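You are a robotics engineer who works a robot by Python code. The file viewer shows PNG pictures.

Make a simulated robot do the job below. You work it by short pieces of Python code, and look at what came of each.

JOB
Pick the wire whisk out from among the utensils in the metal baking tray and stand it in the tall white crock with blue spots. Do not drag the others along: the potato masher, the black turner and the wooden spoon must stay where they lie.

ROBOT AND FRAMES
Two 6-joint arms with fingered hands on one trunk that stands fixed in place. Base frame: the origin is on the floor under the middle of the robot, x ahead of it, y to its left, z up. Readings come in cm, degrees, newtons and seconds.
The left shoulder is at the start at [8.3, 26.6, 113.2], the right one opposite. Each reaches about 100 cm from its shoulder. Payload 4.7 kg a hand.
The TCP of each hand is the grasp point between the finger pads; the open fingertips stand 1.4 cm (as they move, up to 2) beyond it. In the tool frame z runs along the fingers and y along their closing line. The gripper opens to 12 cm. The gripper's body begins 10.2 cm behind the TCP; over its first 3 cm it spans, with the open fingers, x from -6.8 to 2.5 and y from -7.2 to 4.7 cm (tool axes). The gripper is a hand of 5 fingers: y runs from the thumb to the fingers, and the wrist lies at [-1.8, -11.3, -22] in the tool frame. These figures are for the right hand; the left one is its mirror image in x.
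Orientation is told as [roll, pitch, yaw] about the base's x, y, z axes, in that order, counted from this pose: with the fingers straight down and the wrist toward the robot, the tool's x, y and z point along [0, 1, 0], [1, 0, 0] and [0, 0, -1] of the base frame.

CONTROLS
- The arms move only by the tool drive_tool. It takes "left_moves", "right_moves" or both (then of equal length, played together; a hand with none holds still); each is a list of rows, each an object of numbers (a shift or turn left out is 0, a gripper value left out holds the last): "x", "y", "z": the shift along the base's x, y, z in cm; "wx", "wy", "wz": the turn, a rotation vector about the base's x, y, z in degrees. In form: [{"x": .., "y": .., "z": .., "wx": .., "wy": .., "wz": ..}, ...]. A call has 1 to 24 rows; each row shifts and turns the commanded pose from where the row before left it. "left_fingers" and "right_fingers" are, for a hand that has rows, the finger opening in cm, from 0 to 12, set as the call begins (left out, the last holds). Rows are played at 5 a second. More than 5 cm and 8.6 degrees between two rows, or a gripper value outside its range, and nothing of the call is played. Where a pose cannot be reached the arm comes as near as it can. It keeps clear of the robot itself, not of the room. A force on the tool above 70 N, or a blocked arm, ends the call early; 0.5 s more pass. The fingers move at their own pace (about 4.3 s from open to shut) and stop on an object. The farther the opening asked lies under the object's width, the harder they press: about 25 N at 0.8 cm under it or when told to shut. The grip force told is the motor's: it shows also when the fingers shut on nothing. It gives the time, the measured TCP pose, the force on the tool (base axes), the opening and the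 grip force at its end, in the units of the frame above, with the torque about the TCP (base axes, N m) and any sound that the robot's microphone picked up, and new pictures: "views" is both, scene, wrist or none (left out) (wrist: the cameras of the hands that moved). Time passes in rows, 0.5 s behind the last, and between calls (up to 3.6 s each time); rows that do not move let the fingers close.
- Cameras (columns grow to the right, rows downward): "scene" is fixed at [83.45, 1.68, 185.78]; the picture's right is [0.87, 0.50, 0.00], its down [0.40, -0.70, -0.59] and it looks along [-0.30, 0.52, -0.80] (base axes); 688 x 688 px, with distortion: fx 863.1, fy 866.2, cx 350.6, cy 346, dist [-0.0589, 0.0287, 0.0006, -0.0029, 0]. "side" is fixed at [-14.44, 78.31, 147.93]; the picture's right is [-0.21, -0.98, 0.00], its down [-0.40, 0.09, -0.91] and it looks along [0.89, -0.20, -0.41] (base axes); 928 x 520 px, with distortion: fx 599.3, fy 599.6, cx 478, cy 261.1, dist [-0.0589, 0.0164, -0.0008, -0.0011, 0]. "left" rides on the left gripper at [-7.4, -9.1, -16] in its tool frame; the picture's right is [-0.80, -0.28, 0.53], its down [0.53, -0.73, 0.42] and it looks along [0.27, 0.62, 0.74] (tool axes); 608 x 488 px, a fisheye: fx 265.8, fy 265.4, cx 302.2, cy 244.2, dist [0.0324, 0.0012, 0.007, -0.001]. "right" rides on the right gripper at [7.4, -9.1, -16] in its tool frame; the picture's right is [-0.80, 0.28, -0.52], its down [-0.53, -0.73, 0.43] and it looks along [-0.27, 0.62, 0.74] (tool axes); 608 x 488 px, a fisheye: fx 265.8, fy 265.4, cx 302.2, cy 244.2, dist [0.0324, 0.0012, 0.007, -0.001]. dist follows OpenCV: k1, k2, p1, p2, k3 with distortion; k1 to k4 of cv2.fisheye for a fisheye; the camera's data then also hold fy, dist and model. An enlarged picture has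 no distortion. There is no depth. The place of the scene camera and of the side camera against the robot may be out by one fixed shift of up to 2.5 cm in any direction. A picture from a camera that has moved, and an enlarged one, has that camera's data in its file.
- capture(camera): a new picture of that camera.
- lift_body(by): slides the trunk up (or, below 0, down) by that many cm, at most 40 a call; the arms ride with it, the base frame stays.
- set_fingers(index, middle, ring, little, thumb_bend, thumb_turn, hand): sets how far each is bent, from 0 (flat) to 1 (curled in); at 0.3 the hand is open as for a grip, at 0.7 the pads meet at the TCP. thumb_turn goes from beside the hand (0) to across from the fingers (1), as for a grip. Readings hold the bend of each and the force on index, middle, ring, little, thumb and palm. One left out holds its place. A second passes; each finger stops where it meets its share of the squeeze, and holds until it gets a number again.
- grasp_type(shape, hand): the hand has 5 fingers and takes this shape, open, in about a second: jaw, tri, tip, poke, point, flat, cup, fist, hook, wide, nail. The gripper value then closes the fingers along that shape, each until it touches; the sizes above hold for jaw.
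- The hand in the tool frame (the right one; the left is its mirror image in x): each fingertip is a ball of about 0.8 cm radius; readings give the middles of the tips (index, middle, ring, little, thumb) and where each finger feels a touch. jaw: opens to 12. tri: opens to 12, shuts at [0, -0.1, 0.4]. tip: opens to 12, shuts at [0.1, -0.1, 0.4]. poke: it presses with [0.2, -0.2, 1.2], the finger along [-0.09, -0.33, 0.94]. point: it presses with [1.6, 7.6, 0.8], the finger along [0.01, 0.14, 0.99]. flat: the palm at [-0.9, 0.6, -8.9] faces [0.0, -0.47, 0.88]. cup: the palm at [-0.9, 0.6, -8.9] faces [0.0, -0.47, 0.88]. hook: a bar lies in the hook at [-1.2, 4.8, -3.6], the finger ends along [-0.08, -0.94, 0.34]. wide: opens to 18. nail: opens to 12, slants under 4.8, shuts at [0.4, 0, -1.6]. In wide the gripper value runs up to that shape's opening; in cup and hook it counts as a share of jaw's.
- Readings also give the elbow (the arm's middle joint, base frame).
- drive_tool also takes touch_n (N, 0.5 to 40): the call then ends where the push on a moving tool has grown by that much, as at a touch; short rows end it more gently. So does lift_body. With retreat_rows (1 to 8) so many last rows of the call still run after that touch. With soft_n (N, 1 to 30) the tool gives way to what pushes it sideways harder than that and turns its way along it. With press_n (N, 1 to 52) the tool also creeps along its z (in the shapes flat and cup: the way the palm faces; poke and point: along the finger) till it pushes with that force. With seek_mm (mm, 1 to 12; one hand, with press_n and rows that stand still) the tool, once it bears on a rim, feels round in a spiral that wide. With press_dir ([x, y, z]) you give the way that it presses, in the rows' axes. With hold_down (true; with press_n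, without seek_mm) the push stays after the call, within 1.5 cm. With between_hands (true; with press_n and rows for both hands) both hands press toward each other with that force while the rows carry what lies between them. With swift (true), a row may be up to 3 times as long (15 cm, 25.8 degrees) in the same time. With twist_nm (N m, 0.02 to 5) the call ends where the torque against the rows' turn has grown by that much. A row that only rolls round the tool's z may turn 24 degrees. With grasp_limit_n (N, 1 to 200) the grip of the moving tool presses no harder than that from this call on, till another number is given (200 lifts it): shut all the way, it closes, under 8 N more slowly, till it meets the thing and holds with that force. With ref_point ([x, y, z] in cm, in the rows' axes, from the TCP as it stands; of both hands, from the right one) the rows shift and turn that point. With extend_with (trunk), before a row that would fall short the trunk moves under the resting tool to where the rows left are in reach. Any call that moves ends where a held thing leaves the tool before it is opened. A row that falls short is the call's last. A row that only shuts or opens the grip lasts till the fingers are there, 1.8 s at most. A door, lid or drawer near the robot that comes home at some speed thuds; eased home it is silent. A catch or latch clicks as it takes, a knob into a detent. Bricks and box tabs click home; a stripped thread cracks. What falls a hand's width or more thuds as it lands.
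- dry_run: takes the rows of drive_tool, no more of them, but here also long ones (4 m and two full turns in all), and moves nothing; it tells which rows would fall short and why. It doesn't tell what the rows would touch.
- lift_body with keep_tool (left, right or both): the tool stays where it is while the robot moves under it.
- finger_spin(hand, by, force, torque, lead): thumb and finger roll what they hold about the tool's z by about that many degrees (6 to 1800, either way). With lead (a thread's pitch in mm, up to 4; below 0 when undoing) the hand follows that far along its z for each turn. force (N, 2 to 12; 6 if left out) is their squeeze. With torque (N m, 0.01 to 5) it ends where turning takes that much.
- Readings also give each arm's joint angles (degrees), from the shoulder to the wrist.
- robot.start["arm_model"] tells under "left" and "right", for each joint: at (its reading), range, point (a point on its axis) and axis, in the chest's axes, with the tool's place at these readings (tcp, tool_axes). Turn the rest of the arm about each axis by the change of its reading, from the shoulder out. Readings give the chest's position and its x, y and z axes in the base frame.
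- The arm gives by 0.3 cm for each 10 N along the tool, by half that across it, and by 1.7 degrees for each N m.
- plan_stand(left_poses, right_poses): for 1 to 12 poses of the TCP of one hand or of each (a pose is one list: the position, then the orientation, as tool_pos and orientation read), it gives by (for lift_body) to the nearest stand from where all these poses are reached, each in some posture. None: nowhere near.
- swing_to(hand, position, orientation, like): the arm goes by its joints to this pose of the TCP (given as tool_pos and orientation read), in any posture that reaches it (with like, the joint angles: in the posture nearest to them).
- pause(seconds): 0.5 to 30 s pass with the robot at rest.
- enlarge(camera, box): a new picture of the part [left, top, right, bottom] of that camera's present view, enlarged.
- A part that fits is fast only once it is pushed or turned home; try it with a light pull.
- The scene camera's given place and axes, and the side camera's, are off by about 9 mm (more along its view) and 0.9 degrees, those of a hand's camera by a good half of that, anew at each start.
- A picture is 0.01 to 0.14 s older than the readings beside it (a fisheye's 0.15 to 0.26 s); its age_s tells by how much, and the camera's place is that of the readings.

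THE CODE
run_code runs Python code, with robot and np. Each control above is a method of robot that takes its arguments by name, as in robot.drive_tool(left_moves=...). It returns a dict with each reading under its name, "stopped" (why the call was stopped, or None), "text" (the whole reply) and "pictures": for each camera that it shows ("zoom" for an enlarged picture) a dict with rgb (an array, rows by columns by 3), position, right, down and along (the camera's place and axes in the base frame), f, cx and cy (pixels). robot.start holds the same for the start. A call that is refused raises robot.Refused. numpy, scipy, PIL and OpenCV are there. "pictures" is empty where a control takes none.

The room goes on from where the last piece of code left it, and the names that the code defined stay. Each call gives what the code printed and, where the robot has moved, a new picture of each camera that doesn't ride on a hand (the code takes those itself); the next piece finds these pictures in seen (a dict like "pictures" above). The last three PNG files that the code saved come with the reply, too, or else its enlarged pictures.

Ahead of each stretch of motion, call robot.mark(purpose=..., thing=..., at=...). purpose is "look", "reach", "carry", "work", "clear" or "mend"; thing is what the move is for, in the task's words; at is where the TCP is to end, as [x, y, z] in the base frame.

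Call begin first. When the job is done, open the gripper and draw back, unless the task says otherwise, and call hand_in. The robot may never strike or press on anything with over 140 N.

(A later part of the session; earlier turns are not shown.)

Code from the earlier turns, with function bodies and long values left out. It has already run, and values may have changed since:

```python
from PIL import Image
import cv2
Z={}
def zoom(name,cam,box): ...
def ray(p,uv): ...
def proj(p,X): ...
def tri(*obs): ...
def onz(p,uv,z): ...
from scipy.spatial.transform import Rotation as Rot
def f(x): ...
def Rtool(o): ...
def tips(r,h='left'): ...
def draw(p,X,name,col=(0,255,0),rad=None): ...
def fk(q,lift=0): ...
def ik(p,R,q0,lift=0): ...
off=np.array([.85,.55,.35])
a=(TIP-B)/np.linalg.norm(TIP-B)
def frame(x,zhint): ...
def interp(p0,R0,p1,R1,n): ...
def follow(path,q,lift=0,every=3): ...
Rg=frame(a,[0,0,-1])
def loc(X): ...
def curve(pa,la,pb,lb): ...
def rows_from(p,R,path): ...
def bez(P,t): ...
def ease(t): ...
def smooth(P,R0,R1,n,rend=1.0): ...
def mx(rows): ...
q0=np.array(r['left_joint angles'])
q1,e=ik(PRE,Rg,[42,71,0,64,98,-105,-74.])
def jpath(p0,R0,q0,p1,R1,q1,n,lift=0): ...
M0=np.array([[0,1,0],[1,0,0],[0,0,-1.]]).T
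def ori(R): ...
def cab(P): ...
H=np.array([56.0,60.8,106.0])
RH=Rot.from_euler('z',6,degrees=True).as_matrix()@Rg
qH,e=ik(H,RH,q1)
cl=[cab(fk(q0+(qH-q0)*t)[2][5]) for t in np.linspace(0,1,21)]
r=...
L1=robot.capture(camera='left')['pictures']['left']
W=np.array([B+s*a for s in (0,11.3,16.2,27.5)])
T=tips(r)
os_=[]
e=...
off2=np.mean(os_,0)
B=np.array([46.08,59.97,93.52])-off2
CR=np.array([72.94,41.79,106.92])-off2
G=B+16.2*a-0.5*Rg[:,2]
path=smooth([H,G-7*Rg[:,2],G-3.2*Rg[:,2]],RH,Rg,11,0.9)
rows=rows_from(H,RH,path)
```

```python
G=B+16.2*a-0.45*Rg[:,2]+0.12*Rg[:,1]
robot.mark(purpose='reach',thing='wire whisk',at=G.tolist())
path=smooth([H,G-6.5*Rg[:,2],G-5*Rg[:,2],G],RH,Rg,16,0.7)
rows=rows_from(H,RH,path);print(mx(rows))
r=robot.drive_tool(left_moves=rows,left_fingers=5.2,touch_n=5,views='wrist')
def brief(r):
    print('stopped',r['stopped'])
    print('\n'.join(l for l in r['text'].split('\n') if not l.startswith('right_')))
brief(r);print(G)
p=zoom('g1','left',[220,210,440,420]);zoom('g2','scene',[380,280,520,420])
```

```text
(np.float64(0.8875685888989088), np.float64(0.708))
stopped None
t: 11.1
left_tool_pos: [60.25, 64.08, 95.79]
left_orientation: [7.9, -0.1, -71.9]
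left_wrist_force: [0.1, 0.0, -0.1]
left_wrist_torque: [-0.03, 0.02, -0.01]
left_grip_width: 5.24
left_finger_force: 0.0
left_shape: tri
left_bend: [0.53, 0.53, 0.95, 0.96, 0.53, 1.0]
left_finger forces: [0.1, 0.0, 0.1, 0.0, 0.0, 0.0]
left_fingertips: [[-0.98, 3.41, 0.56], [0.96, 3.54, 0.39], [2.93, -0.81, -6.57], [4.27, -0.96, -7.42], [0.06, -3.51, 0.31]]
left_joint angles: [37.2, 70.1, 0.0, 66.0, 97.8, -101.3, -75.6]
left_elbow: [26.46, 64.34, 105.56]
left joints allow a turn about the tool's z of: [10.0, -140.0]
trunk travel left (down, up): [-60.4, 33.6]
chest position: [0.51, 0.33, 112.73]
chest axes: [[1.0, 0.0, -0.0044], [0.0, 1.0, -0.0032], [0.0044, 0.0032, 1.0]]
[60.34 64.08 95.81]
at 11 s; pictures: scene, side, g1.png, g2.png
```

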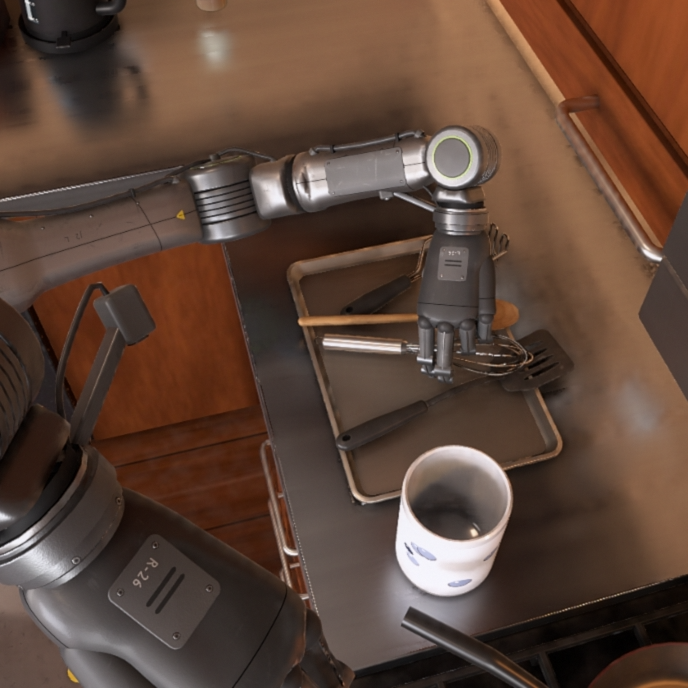

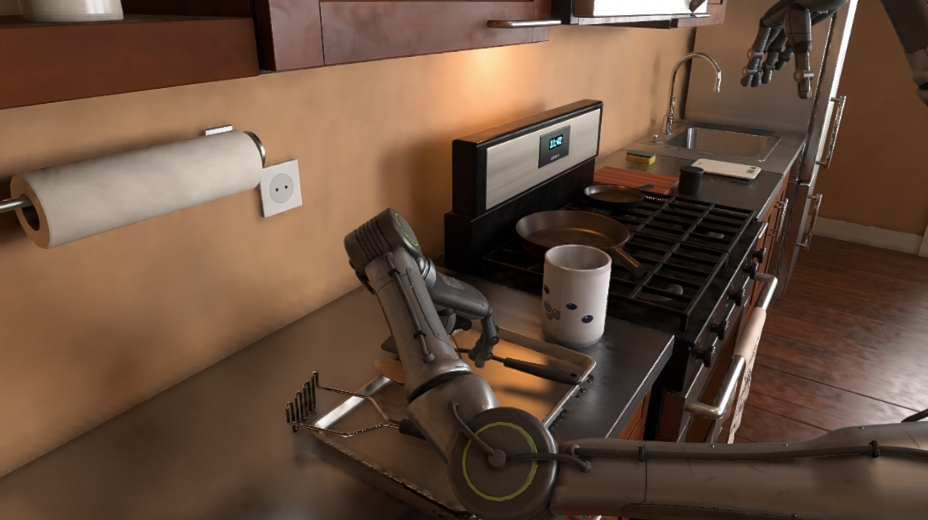

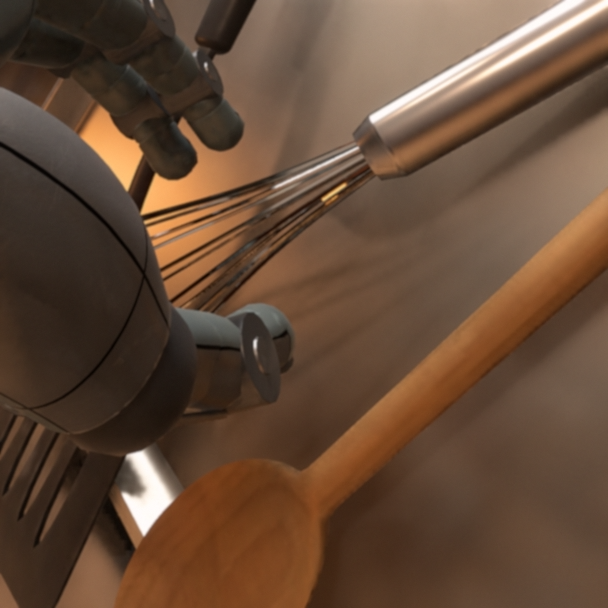

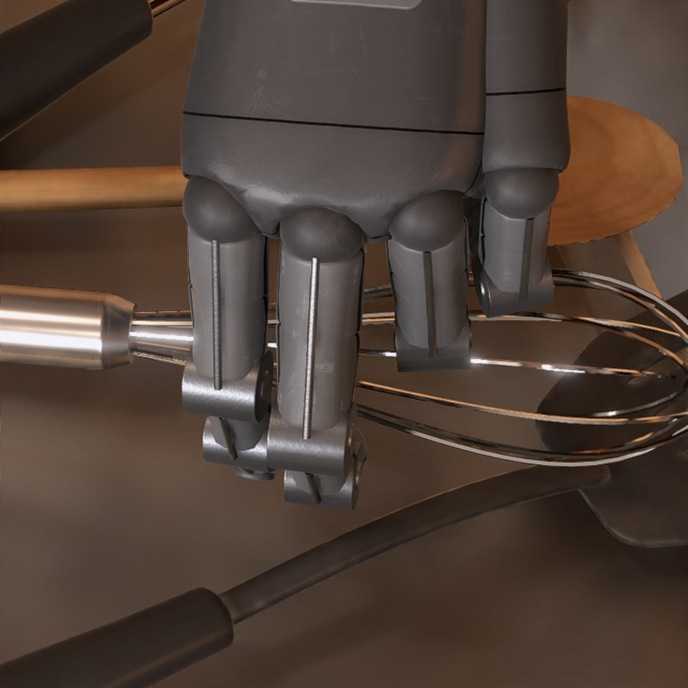

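```python
r=robot.drive_tool(left_moves=[{}]*2,left_fingers=0,grasp_limit_n=18)
brief(r)
p=zoom('g1b','left',[220,210,440,420]);zoom('g2b','scene',[300,240,580,480])
```

```text
stopped None
t: 13.4
left_tool_pos: [60.23, 64.04, 95.8]
left_orientation: [7.9, -0.1, -72.0]
left_wrist_force: [-1.1, 0.4, 1.9]
left_mean force: [-0.27, 0.18, 0.39]
left_wrist_torque: [-0.02, 0.02, -0.01]
left_grip_width: 2.71
left_finger_force: 17.9
left_shape: tri
left_bend: [0.63, 0.61, 1.0, 1.0, 0.6, 1.0]
left_finger forces: [7.2, 6.9, 0.0, 0.1, 15.1, 0.0]
left_fingertips: [[-1.01, 1.92, 0.52], [1.06, 2.35, 0.4], [2.92, -0.79, -7.66], [4.34, -0.85, -8.36], [0.01, -2.42, 0.23]]
left_touch: [[-0.91, 1.41, 0.61], [1.21, 1.65, 0.68], -, -, [0.17, -1.78, 0.49]]
left_joint angles: [37.2, 70.1, 0.0, 66.0, 97.8, -101.3, -75.6]
left_elbow: [26.46, 64.34, 105.56]
left joints allow a turn about the tool's z of: [10.0, -140.0]
trunk travel left (down, up): [-60.4, 33.6]
chest position: [0.49, 0.32, 112.73]
chest axes: [[1.0, 0.0, -0.0043], [0.0, 1.0, -0.0032], [0.0043, 0.0032, 1.0]]
at 13 s; pictures: scene, side, g1b.png, g2b.png
```

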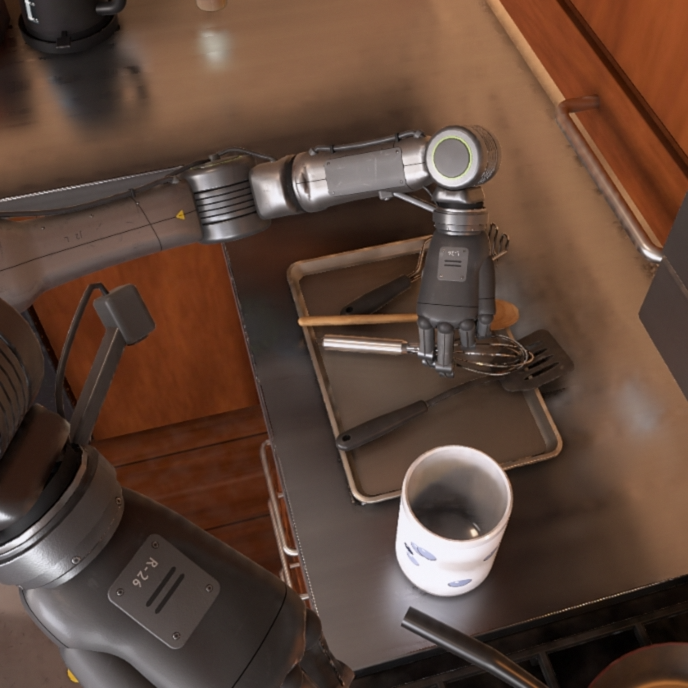

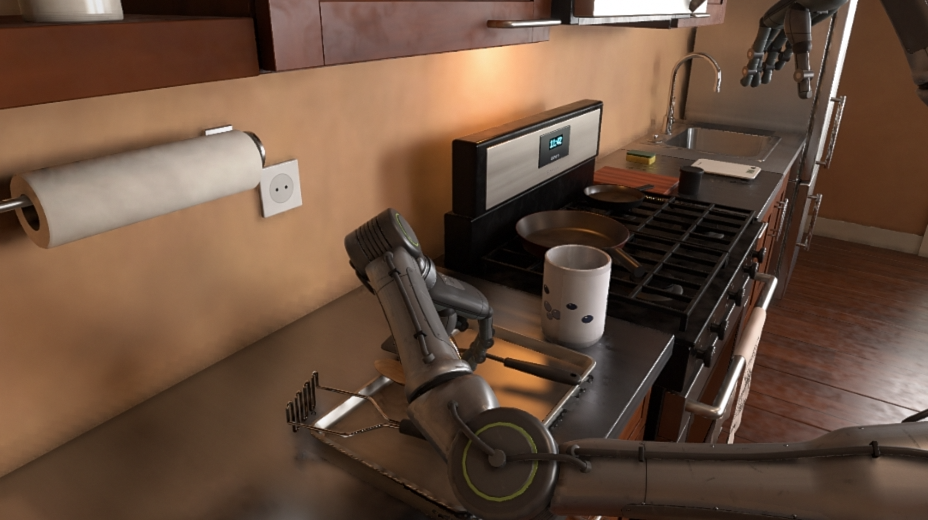

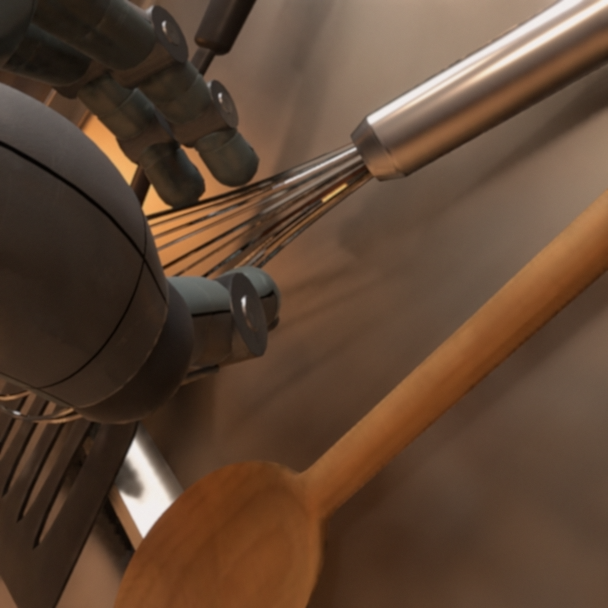

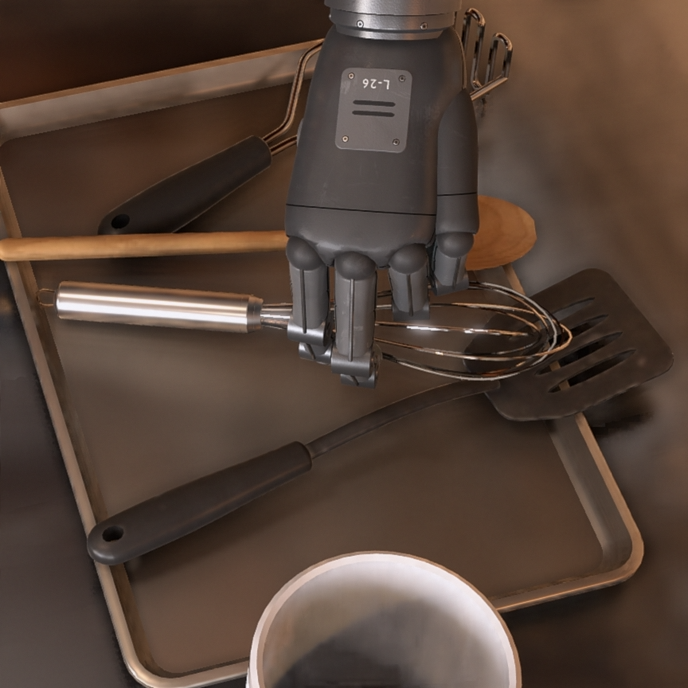

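```python
robot.mark(purpose='carry',thing='wire whisk',at=[float(CR[0]+.5),float(CR[1]),108.8])
r=robot.lift_body(by=11,touch_n=7)
brief(r)
p=zoom('g3','left',[220,210,440,420]);zoom('g4','scene',[280,190,590,500]);zoom('g5','side',[400,220,620,360])
```

```text
stopped the held thing left the tool; the commanded pose is now the measured one
t: 17.7
left_tool_pos: [60.41, 64.18, 100.91]
left_orientation: [7.9, -0.1, -71.9]
left_wrist_force: [0.6, 0.0, -0.2]
left_wrist_torque: [-0.04, 0.02, -0.01]
left_grip_width: 0.59
left_finger_force: 0.0
left_shape: tri
left_bend: [0.67, 0.67, 0.95, 0.96, 0.68, 1.0]
left_finger forces: [0.0, 0.0, 0.0, 0.1, 0.0, 0.0]
left_fingertips: [[-1.04, 1.2, 0.47], [1.03, 1.17, 0.55], [3.02, -0.72, -6.55], [4.29, -1.06, -7.3], [0.02, -1.31, 0.41]]
left_joint angles: [37.2, 70.1, 0.0, 66.0, 97.8, -101.3, -75.5]
left_elbow: [26.61, 64.41, 110.73]
trunk travel left (down, up): [-65.5, 28.5]
chest position: [0.49, 0.4, 117.73]
chest axes: [[1.0, 0.0, -0.0048], [0.0, 1.0, -0.0034], [0.0048, 0.0034, 1.0]]
stopped: the held thing left the tool; the commanded pose is now the measured one
at 18 s; pictures: scene, side, g3.png, g4.png, g5.png
```

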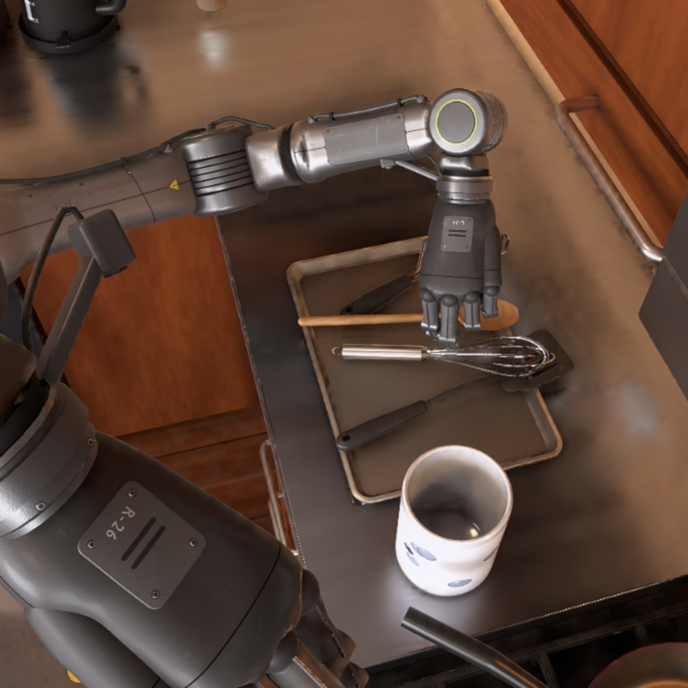

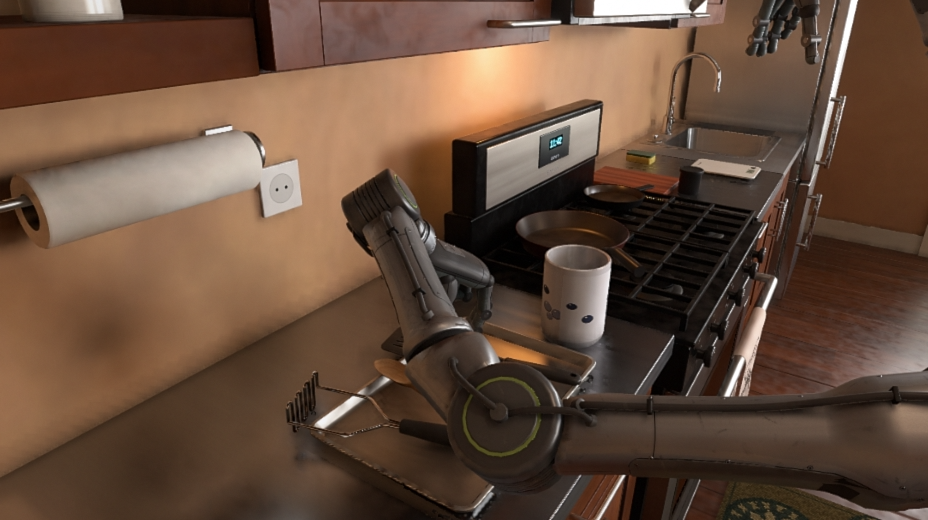

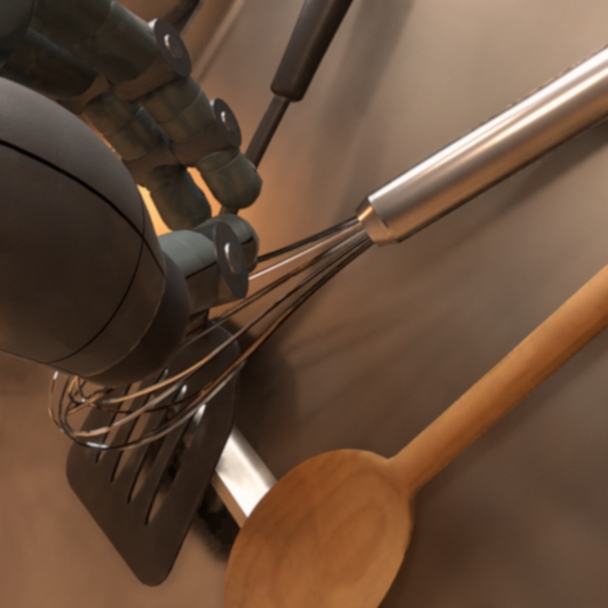

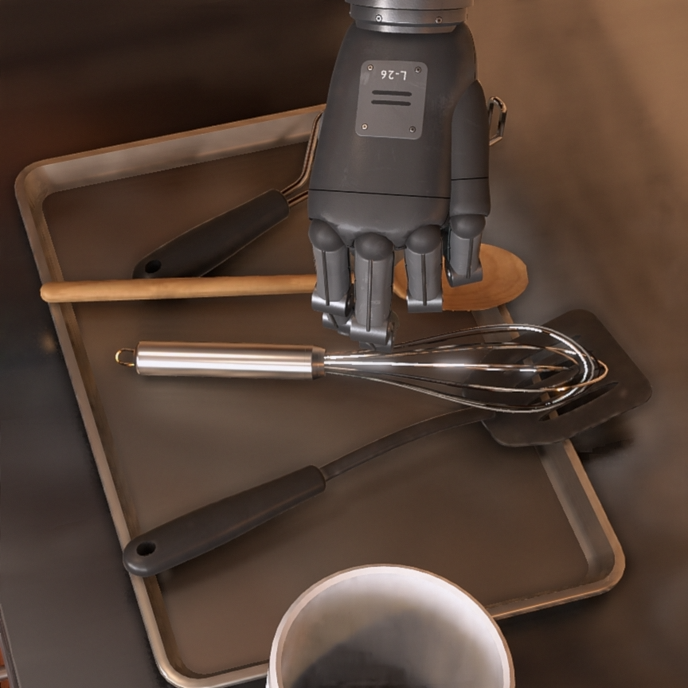

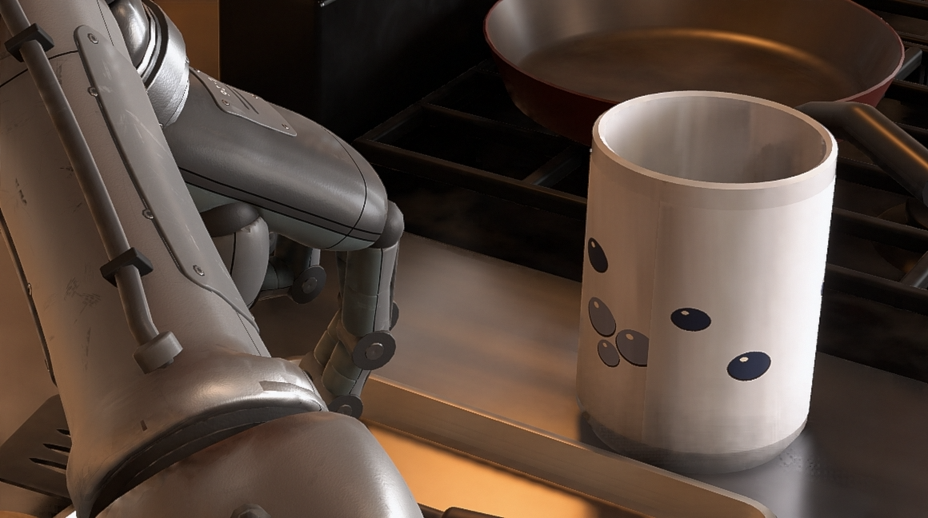

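```python
rL=r
rG={'left_tool_pos':[60.23,64.04,95.8],'left_orientation':[7.9,-0.1,-72.0],'left_fingertips':[[-1.01,1.92,0.52],[1.06,2.35,0.4],[2.92,-0.79,-7.66],[4.34,-0.85,-8.36],[0.01,-2.42,0.23]]}
def draw2(p,X,name,box=None,sc=2,rad=.8,line=None,gain=1.6):
    im=np.clip(p['rgb'].astype(float)*gain,0,255).astype(np.uint8)
    box=box or [0,0,im.shape[1],im.shape[0]]
    im=cv2.resize(im[box[1]:box[3],box[0]:box[2]],None,fx=sc,fy=sc,interpolation=cv2.INTER_CUBIC)
    t=lambda uv:(int(round((uv[0]-box[0]+.5)*sc-.5)),int(round((uv[1]-box[1]+.5)*sc-.5)))
    for x,uv in zip(np.atleast_2d(X),proj(p,X)):
        cv2.circle(im,t(uv),int(sc*rad*p['f']/((x-p['position'])@p['along'])),(0,255,0),1)
    if line is not None:
        U=proj(p,line);cv2.line(im,t(U[0]),t(U[-1]),(0,255,255),1)
        for u in U: cv2.circle(im,t(u),3,(255,0,0),-1)
    Image.fromarray(im).save(name)
W=np.array([B+s*a for s in (0,11.3,16.2,27.5)])
draw2(Z['g1b'],tips(rG)[[0,1,4]],'d1.png',[100,0,608,400],2,line=W)
draw2(Z['g3'],tips(rL)[[0,1,4]],'d2.png',[100,0,608,400],2)
zoom('n1','scene',[320,270,480,430]);draw2(Z['n1'],tips(rL)[[0,1,4]]+off2,'d3.png',[0,170,688,480],1.5,gain=1.3)
```

```text
at 18 s; pictures: d2.png, n1.png, d3.png
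```

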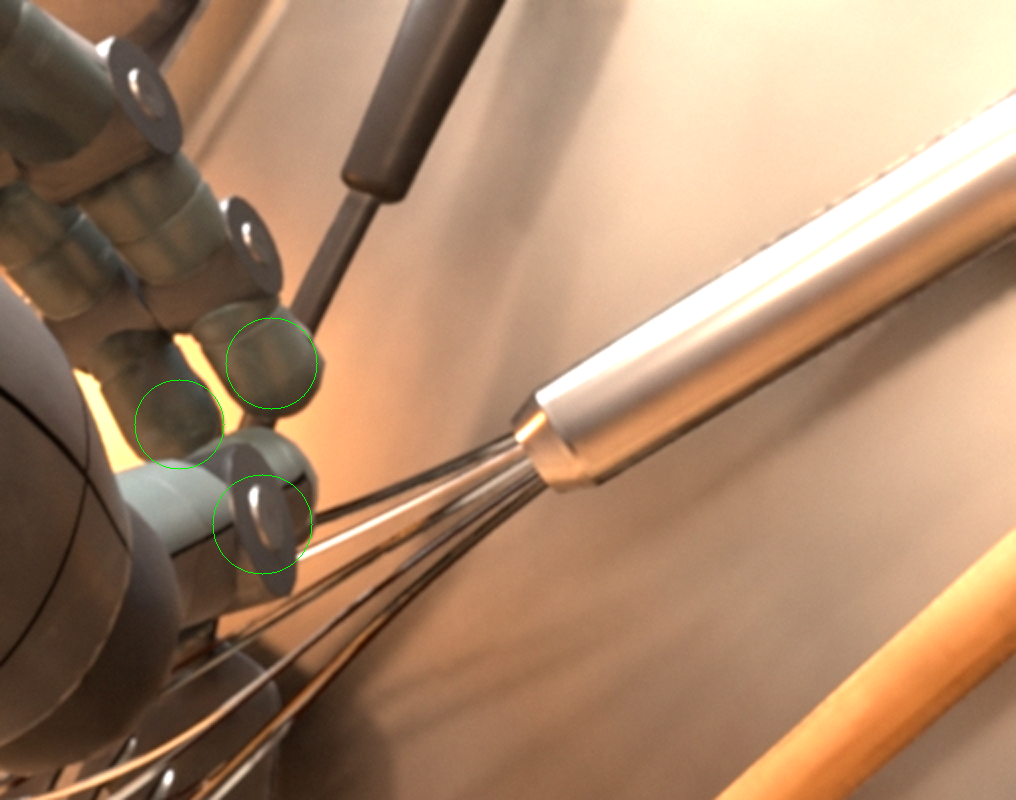

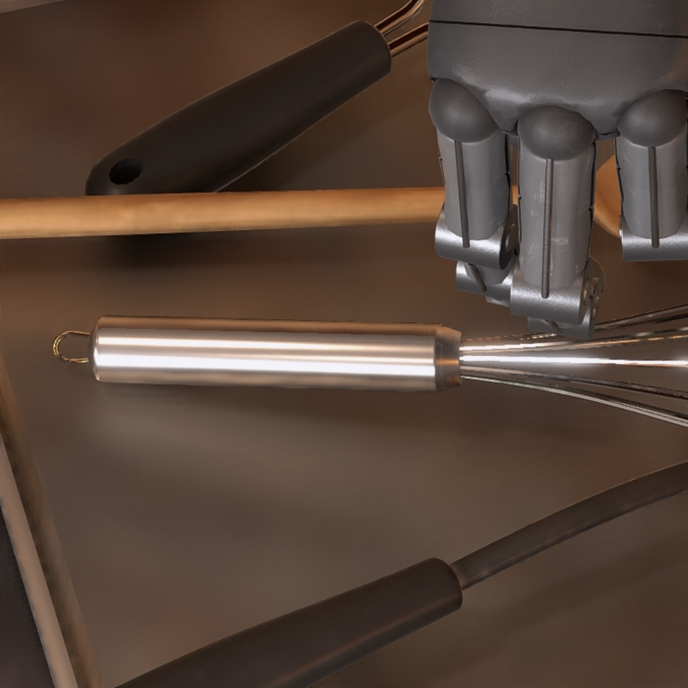

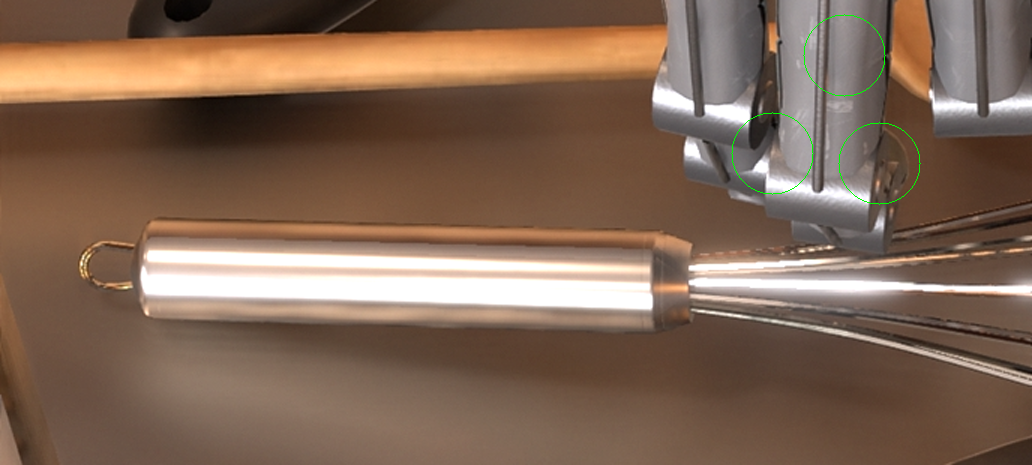

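View /workdir/runs/start0/d1.png

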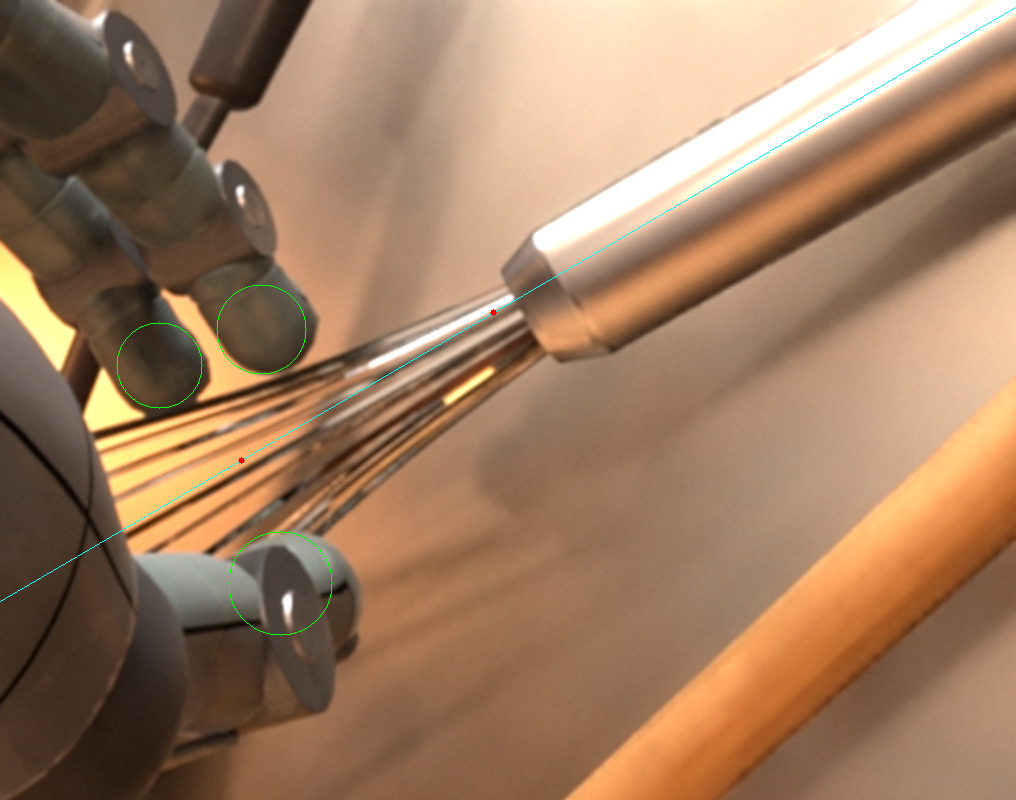

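```python
c=robot.capture(camera='left');print(c['text'][:600])
zoom('n2','left',[240,200,540,420]);zoom('n3','left',[220,210,440,420]);zoom('n4','scene',[420,290,580,450])
print(np.abs(Z['n3']['rgb'].astype(int)-Z['g3']['rgb']).mean())
```

```text
taken
3.842089933921976
at 18 s; pictures: n2.png, n3.png, n4.png
```

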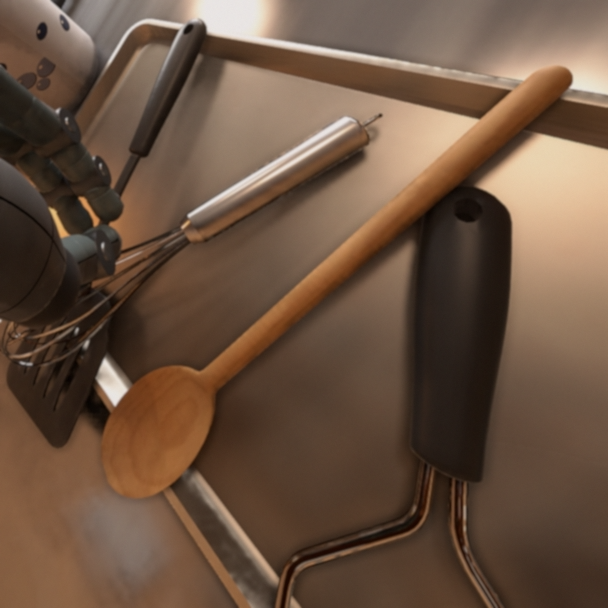

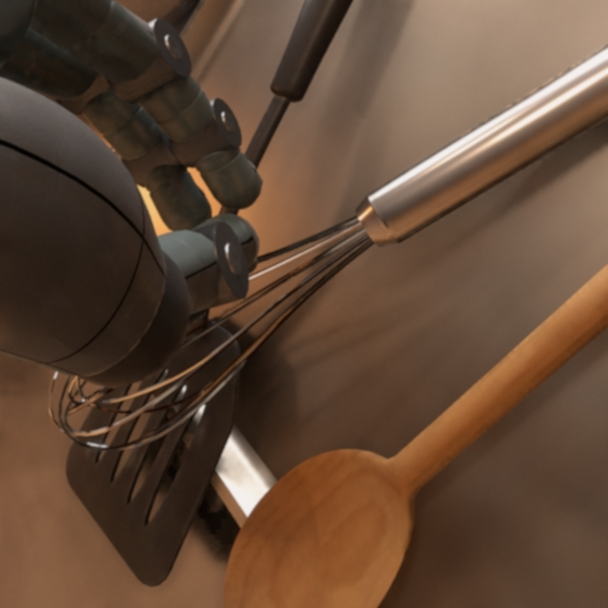

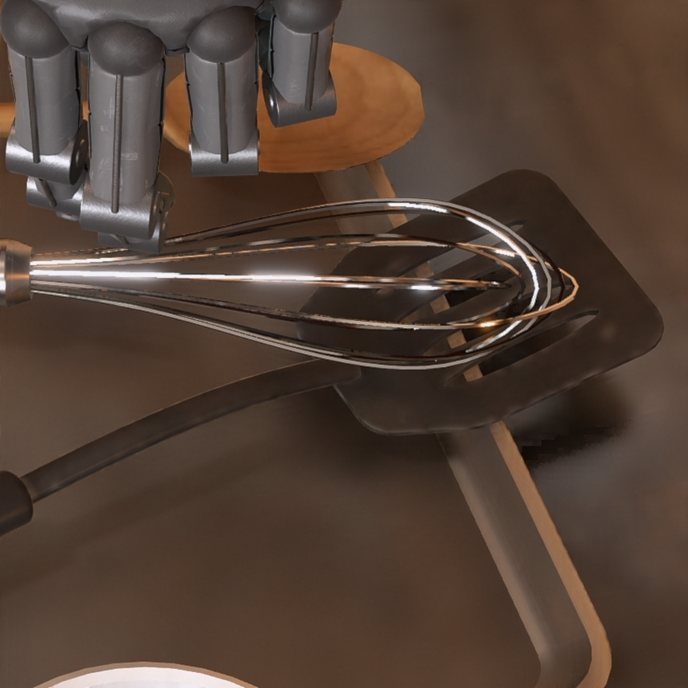

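```python
def cal(p):
    q=dict(p);q['position']=np.array(p['position'])-off2;return q
print('old neck',tri((cal(Z['g2b']),(261,314)),(Z['g1b'],(363,157))), 'fixed cams',np.array([56.77,63.5,95.16])-off2)
print('old neck pre',tri((cal(Z['g2']),(134,334)),(Z['g1'],(365,157))))
N2,e=tri((cal(Z['n1']),(461,357)),(Z['n3'],(366,226)));print('neck',N2,e)
B2,e=tri((cal(Z['n1']),(90,348)),(Z['n2'],(361,128)));print('butt',B2,e)
T2,e=tri((cal(Z['n4']),(578,287)),(Z['n3'],(50,405)));print('tip',T2,e)
L2,e=tri((cal(Z['n1']),(53,347)),(Z['n2'],(382,116)));print('loop',L2,e)
print('turner neck',tri((cal(Z['n1']),(455,580)),(Z['n3'],(285,90))),np.array([62.74,56.99,94.62])-off2)
print('masher hole',tri((cal(Z['n1']),(125,172)),(Z['n2'],(467,209))),np.array([46.85,65.51,94.68])-off2)
print((N2-B2)/np.linalg.norm(N2-B2),(T2-B2)/np.linalg.norm(T2-B2),np.linalg.norm(N2-B2),np.linalg.norm(T2-B2))
RL=Rtool(rL['left_orientation']);pL=np.array(rL['left_tool_pos'])
# finger joints in the tool frame at the 2.7 cm grip
RGm=Rtool(rG['left_orientation'])
for n,uv,x in [('PIP',(165,29),-2.1),('DIP',(222,102),-2.0),('thumb IP',(247,314),-1.2)]:
    o,d=ray(Z['g1b'],uv);o=(o-rG['left_tool_pos'])@RGm;d=d@RGm;print(n,o+d*(x-o[0])/d[0])
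```

```text
old neck (array([55.48, 62.78, 94.25]), [array([-0.08, -0.06, -0.01]), array([0.08, 0.06, 0.01])]) fixed cams [55.79 62.78 94.74]
old neck pre (array([55.5 , 62.82, 94.16]), [array([-0.12, -0.08, -0.02]), array([0.12, 0.08, 0.02])])
neck [58.23 63.45 94.14] [array([-0.04, -0.03, -0.01]), array([0.04, 0.03, 0.01])]
butt [47.4  59.32 92.25] [array([-0.17, -0.05,  0.03]), array([ 0.17,  0.05, -0.03])]
tip [73.35 68.99 97.12] [array([0.01, 0.01, 0.01]), array([-0.01, -0.01, -0.01])]
loop [46.28 58.91 92.05] [array([-0.19, -0.05,  0.04]), array([ 0.19,  0.05, -0.04])]
turner neck (array([61.5 , 56.16, 93.96]), [array([-0.21, -0.14, -0.04]), array([0.21, 0.14, 0.04])]) [61.76 56.27 94.2 ]
masher hole (array([45.28, 65.13, 93.45]), [array([-0.21, -0.06,  0.04]), array([ 0.21,  0.06, -0.04])]) [45.87 64.79 94.26]
[0.92 0.35 0.16] [0.92 0.34 0.17] 11.746099597085403 28.11713652939411
PIP [-2.1   4.98 -3.65]
DIP [-2.    3.47 -0.73]
thumb IP [-1.2  -4.11 -2.42]
at 18 s; pictures: none, as the robot has not moved
```

```python
a2=(T2-B2)/np.linalg.norm(T2-B2)
h2=np.r_[a2[:2],0];h2/=np.linalg.norm(h2)
pit=np.radians(5.5)
Rg2=frame(h2*np.cos(pit)+[0,0,np.sin(pit)],[0,0,-1])
G2=N2+1.6*a2-0.12*Rg2[:,2]+0.08*Rg2[:,1]
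print(G2,ori(Rg2))
path=smooth([pL,G2-4*Rg2[:,2],G2],RL,Rg2,10,0.7)
rows=rows_from(pL,RL,path)
d=robot.dry_run(left_moves=rows)['text'];print(d)
if d.startswith('every'):
    robot.mark(purpose='mend',thing='wire whisk',at=G2.tolist())
    r=robot.drive_tool(left_moves=rows,left_fingers=4.0,touch_n=5)
    brief(r)
    zoom('m1','left',[220,210,440,420]);zoom('m2','scene',[380,280,520,420])
    draw2(Z['m1'],tips(r)[[0,1,4]],'m1.png',[100,0,608,400],2,line=np.array([B2,N2,N2+1.6*a2,T2]))
```

```text
[59.72 63.92 94.54] [  5.5   -0.   -69.57]
every row is in reach
left fingertips at the last pose, as now bent (base frame): [[59.2, 62.4, 94.0], [61.0, 63.1, 94.2], [61.6, 65.4, 101.4], [62.6, 66.0, 102.3], [59.2, 65.1, 94.2]]
stopped None
t: 21.1
left_tool_pos: [59.59, 63.81, 94.58]
left_orientation: [5.8, -0.1, -69.9]
left_wrist_force: [1.1, -1.0, 0.0]
left_wrist_torque: [0.0, -0.01, 0.01]
left_grip_width: 3.73
left_finger_force: 0.1
left_shape: tri
left_bend: [0.57, 0.56, 0.95, 0.96, 0.57, 1.0]
left_finger forces: [0.0, 0.0, 0.1, 0.0, 0.0, 0.0]
left_fingertips: [[-0.97, 2.81, 0.5], [0.98, 2.91, 0.52], [3.02, -0.72, -6.55], [4.29, -1.06, -7.3], [-0.07, -2.88, 0.38]]
left_joint angles: [31.3, 67.9, 0.0, 67.3, 97.0, -97.0, -75.7]
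left_elbow: [25.04, 64.5, 107.45]
left joints allow a turn about the tool's z of: [20.0, -140.0]
trunk travel left (down, up): [-65.5, 28.5]
chest position: [0.45, 0.38, 117.74]
chest axes: [[1.0, 0.0, -0.0044], [0.0, 1.0, -0.0032], [0.0044, 0.0032, 1.0]]
at 21 s; pictures: scene, side, m2.png, m1.png
```

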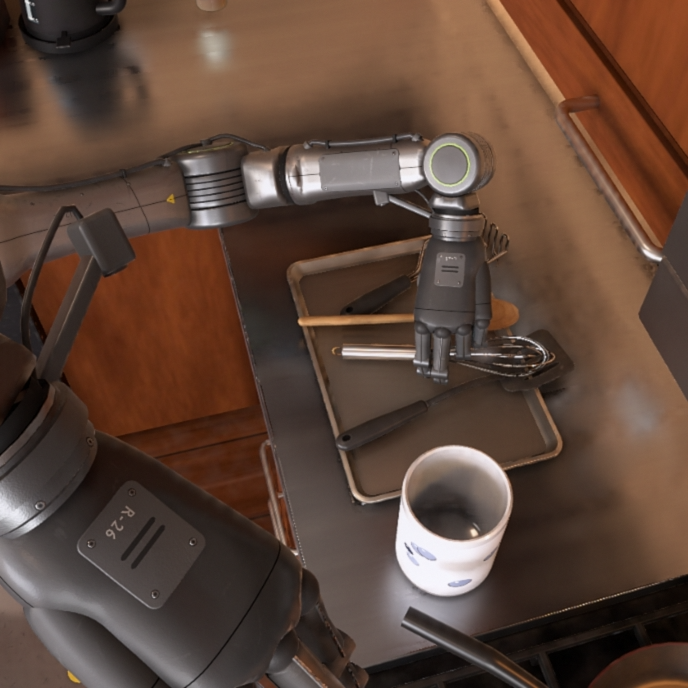

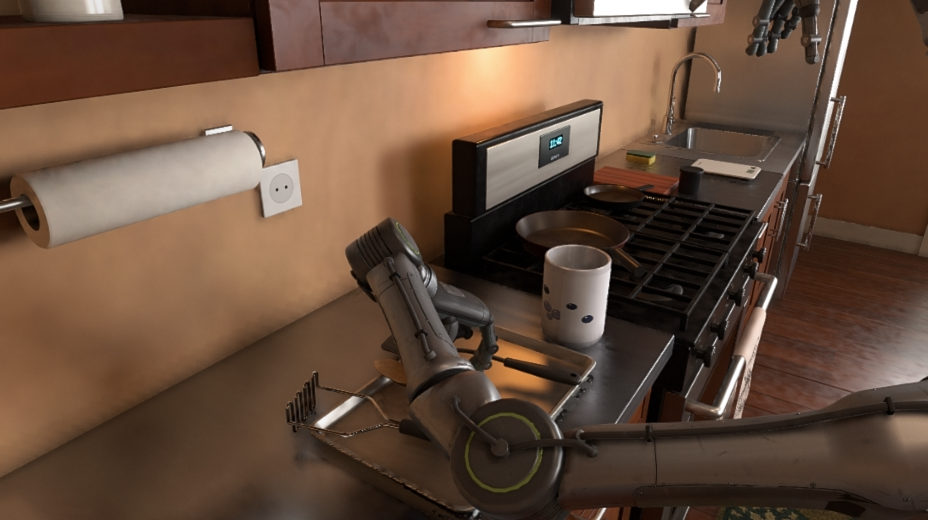

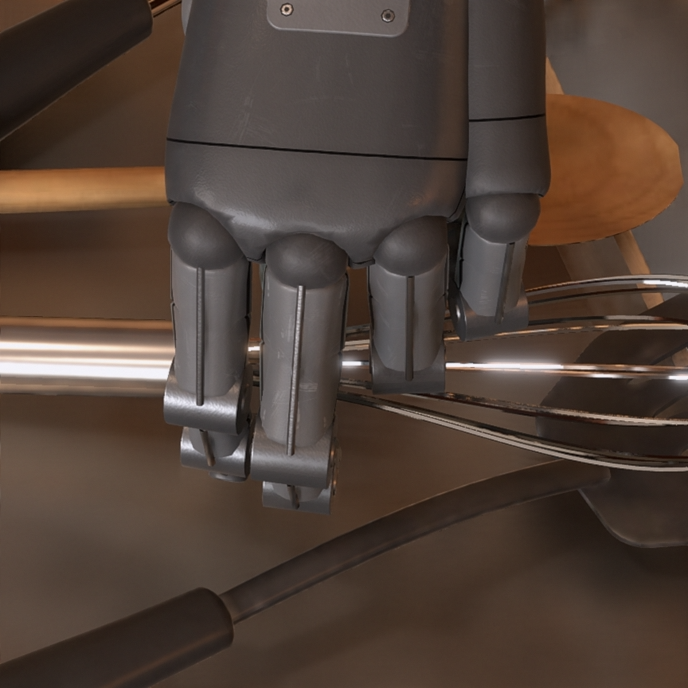

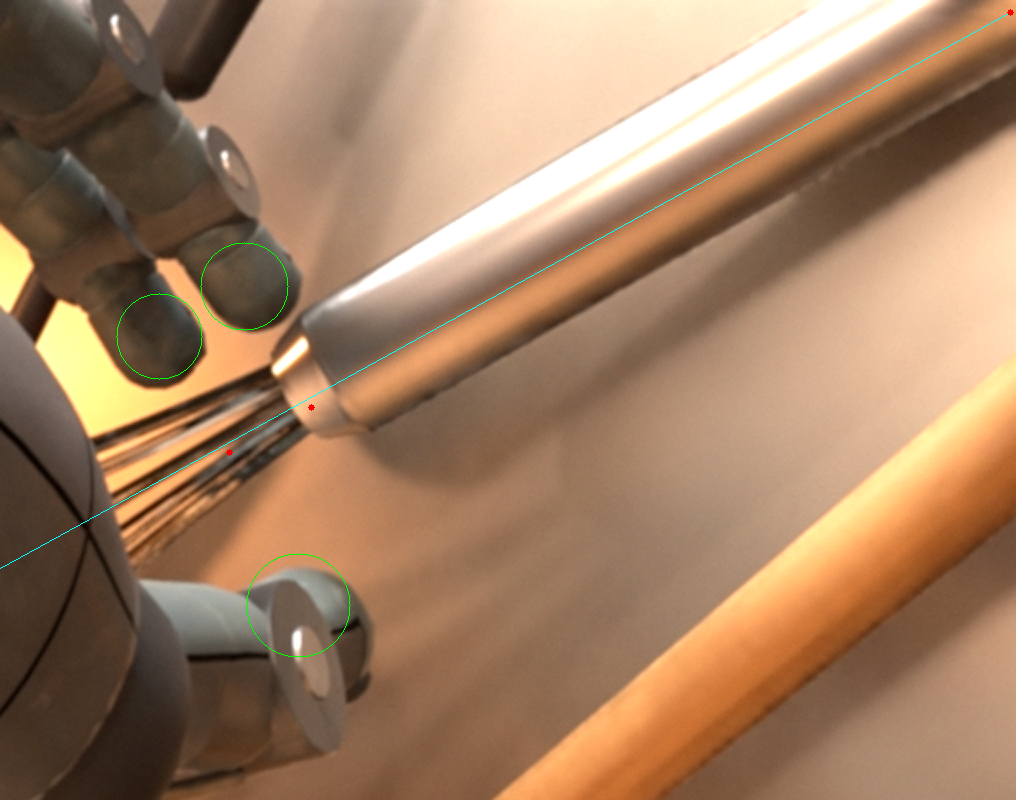

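```python
Rc=Rtool(r['left_orientation']);pc=np.array(r['left_tool_pos'])
X,e=tri((cal(Z['n1']),(461,357)),(Z['m1'],(251,197)));print(X,e,(X-pc)@Rc,(X+1.6*a2-pc)@Rc)
X,e=tri((cal(Z['n1']),(461,357)),(Z['m1'],(250,195)));print(X,e,(X-pc)@Rc,(X+1.6*a2-pc)@Rc)
zoom('n5','scene',[320,270,480,430])
Image.fromarray(np.vstack([Z['n1']['rgb'][290:440],Z['n5']['rgb'][290:440]])).save('n5.png')
```

```text
[58.29 63.31 94.35] [array([-0.03, -0.03, -0.01]), array([0.03, 0.03, 0.01])] [-1.41  0.03  0.09] [ 0.19  0.02 -0.03]
[58.3  63.26 94.4 ] [array([-0.04, -0.03, -0.01]), array([0.04, 0.03, 0.01])] [-1.41  0.07  0.03] [ 0.19  0.06 -0.08]
at 21 s; pictures: n5.png
```

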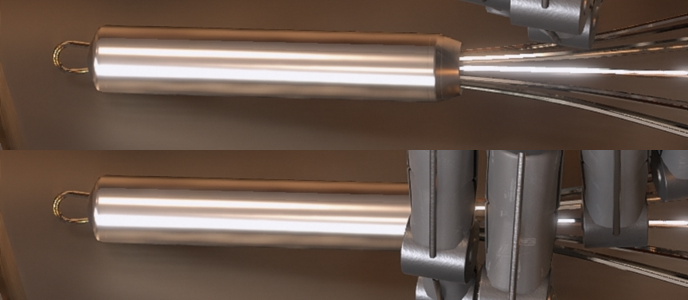

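```python
d=0.1*a2-0.12*Rg2[:,2]
r=robot.drive_tool(left_moves=[dict(x=d[0],y=d[1],z=d[2]),{},{}],left_fingers=0,grasp_limit_n=24)
G2=G2+d
brief(r)
zoom('m3','left',[220,210,440,420]);zoom('m4','scene',[280,190,590,500])
```

```text
stopped None
t: 22.3
left_tool_pos: [59.66, 64.01, 94.55]
left_orientation: [5.8, -0.1, -69.9]
left_wrist_force: [0.3, 0.0, 0.2]
left_mean force: [-0.07, 0.26, 0.07]
left_wrist_torque: [0.04, 0.01, 0.03]
left_grip_width: 1.38
left_finger_force: 20.5
left_shape: tri
left_bend: [0.66, 0.65, 0.95, 0.96, 0.63, 1.0]
left_finger forces: [1.3, 0.2, 0.0, 0.0, 1.7, 0.0]
left_fingertips: [[-1.11, 1.28, 0.69], [0.96, 1.63, 0.49], [3.02, -0.72, -6.55], [4.29, -1.06, -7.3], [0.02, -2.19, 0.43]]
left_touch: [[-0.95, 0.61, 0.32], [1.09, 0.77, 0.22], -, -, [0.32, -1.43, 0.28]]
left_joint angles: [31.7, 67.7, 0.0, 66.9, 96.7, -97.2, -75.8]
left_elbow: [25.1, 64.6, 107.71]
left joints allow a turn about the tool's z of: [20.0, -140.0]
trunk travel left (down, up): [-65.5, 28.5]
chest position: [0.45, 0.39, 117.74]
chest axes: [[1.0, 0.0, -0.0044], [0.0, 1.0, -0.0033], [0.0044, 0.0033, 1.0]]
at 22 s; pictures: scene, side, m3.png, m4.png
```

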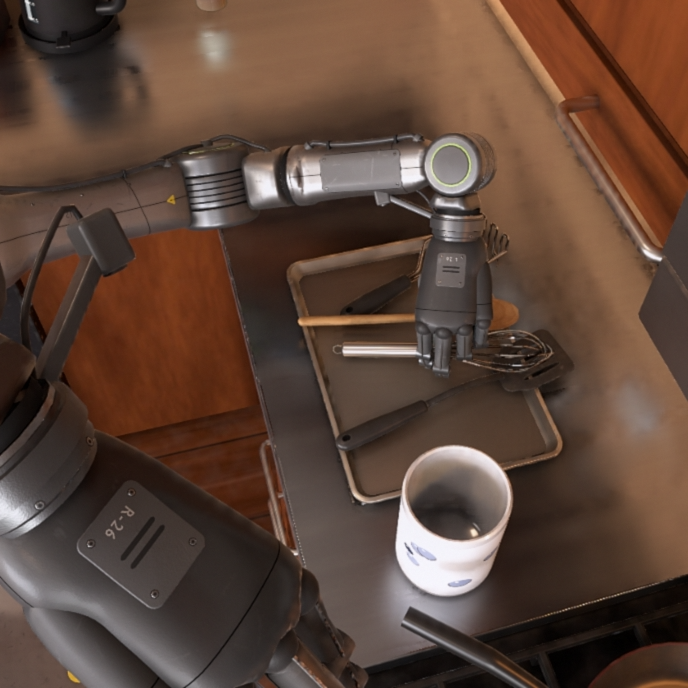

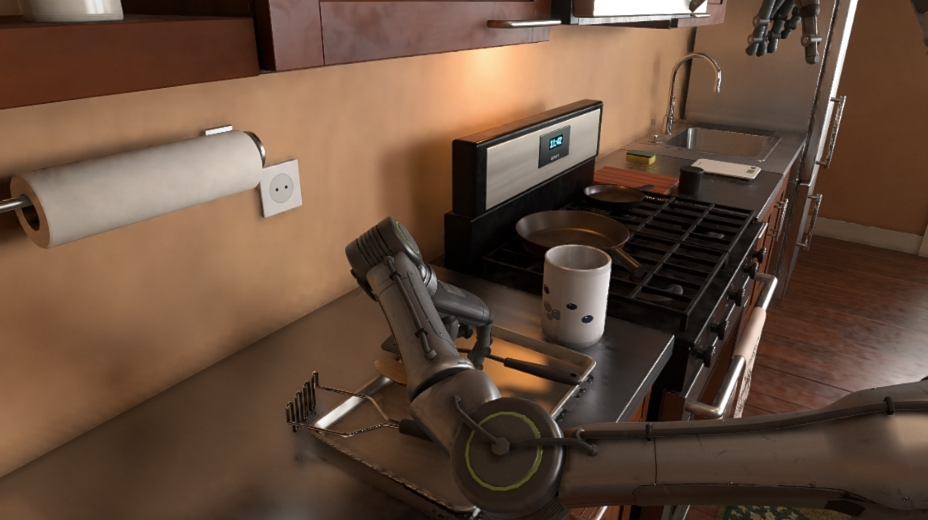

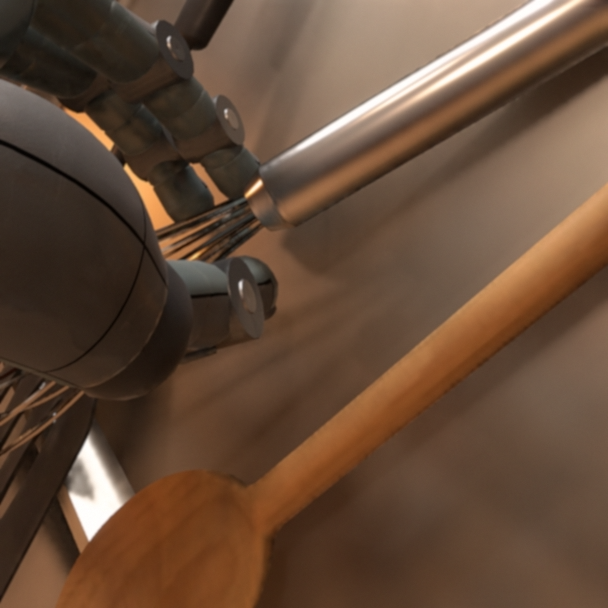

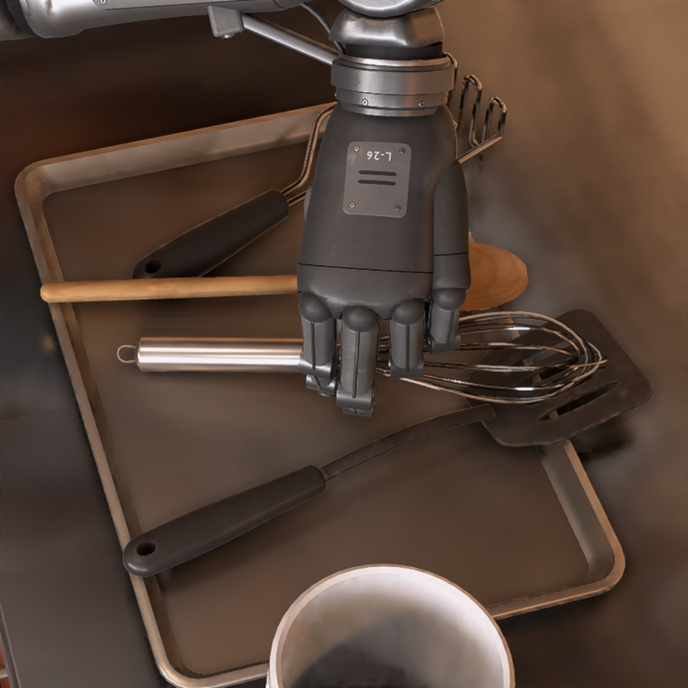

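```python
r=robot.pause(seconds=0.5)
brief(r)
zoom('m5','left',[220,210,440,420]);zoom('m6','scene',[280,190,590,500])
```

```text
stopped None
t: 22.8
left_tool_pos: [59.66, 64.01, 94.54]
left_orientation: [5.9, 0.0, -69.9]
left_wrist_force: [0.3, 0.3, -0.6]
left_mean force: [-0.23, -0.48, 0.11]
left_wrist_torque: [0.0, 0.0, 0.0]
left_grip_width: 1.06
left_finger_force: 23.9
left_shape: tri
left_bend: [0.68, 0.66, 0.98, 0.99, 0.65, 1.0]
left_finger forces: [10.4, 10.9, 0.0, 0.1, 21.0, 0.1]
left_fingertips: [[-1.07, 1.07, 0.46], [0.95, 1.41, 0.48], [3.02, -0.79, -7.11], [4.22, -0.91, -7.87], [0.03, -1.54, 0.28]]
left_touch: [[-0.98, 0.58, 0.29], [1.08, 0.89, 0.22], -, -, [0.11, -0.95, 0.12]]
left_joint angles: [31.6, 67.7, 0.0, 66.9, 96.7, -97.2, -75.8]
left_elbow: [25.23, 64.29, 107.28]
trunk travel left (down, up): [-65.5, 28.5]
chest position: [0.45, 0.39, 117.74]
chest axes: [[1.0, 0.0, -0.0045], [0.0, 1.0, -0.0033], [0.0045, 0.0033, 1.0]]
at 23 s; pictures: scene, side, m5.png, m6.png
```

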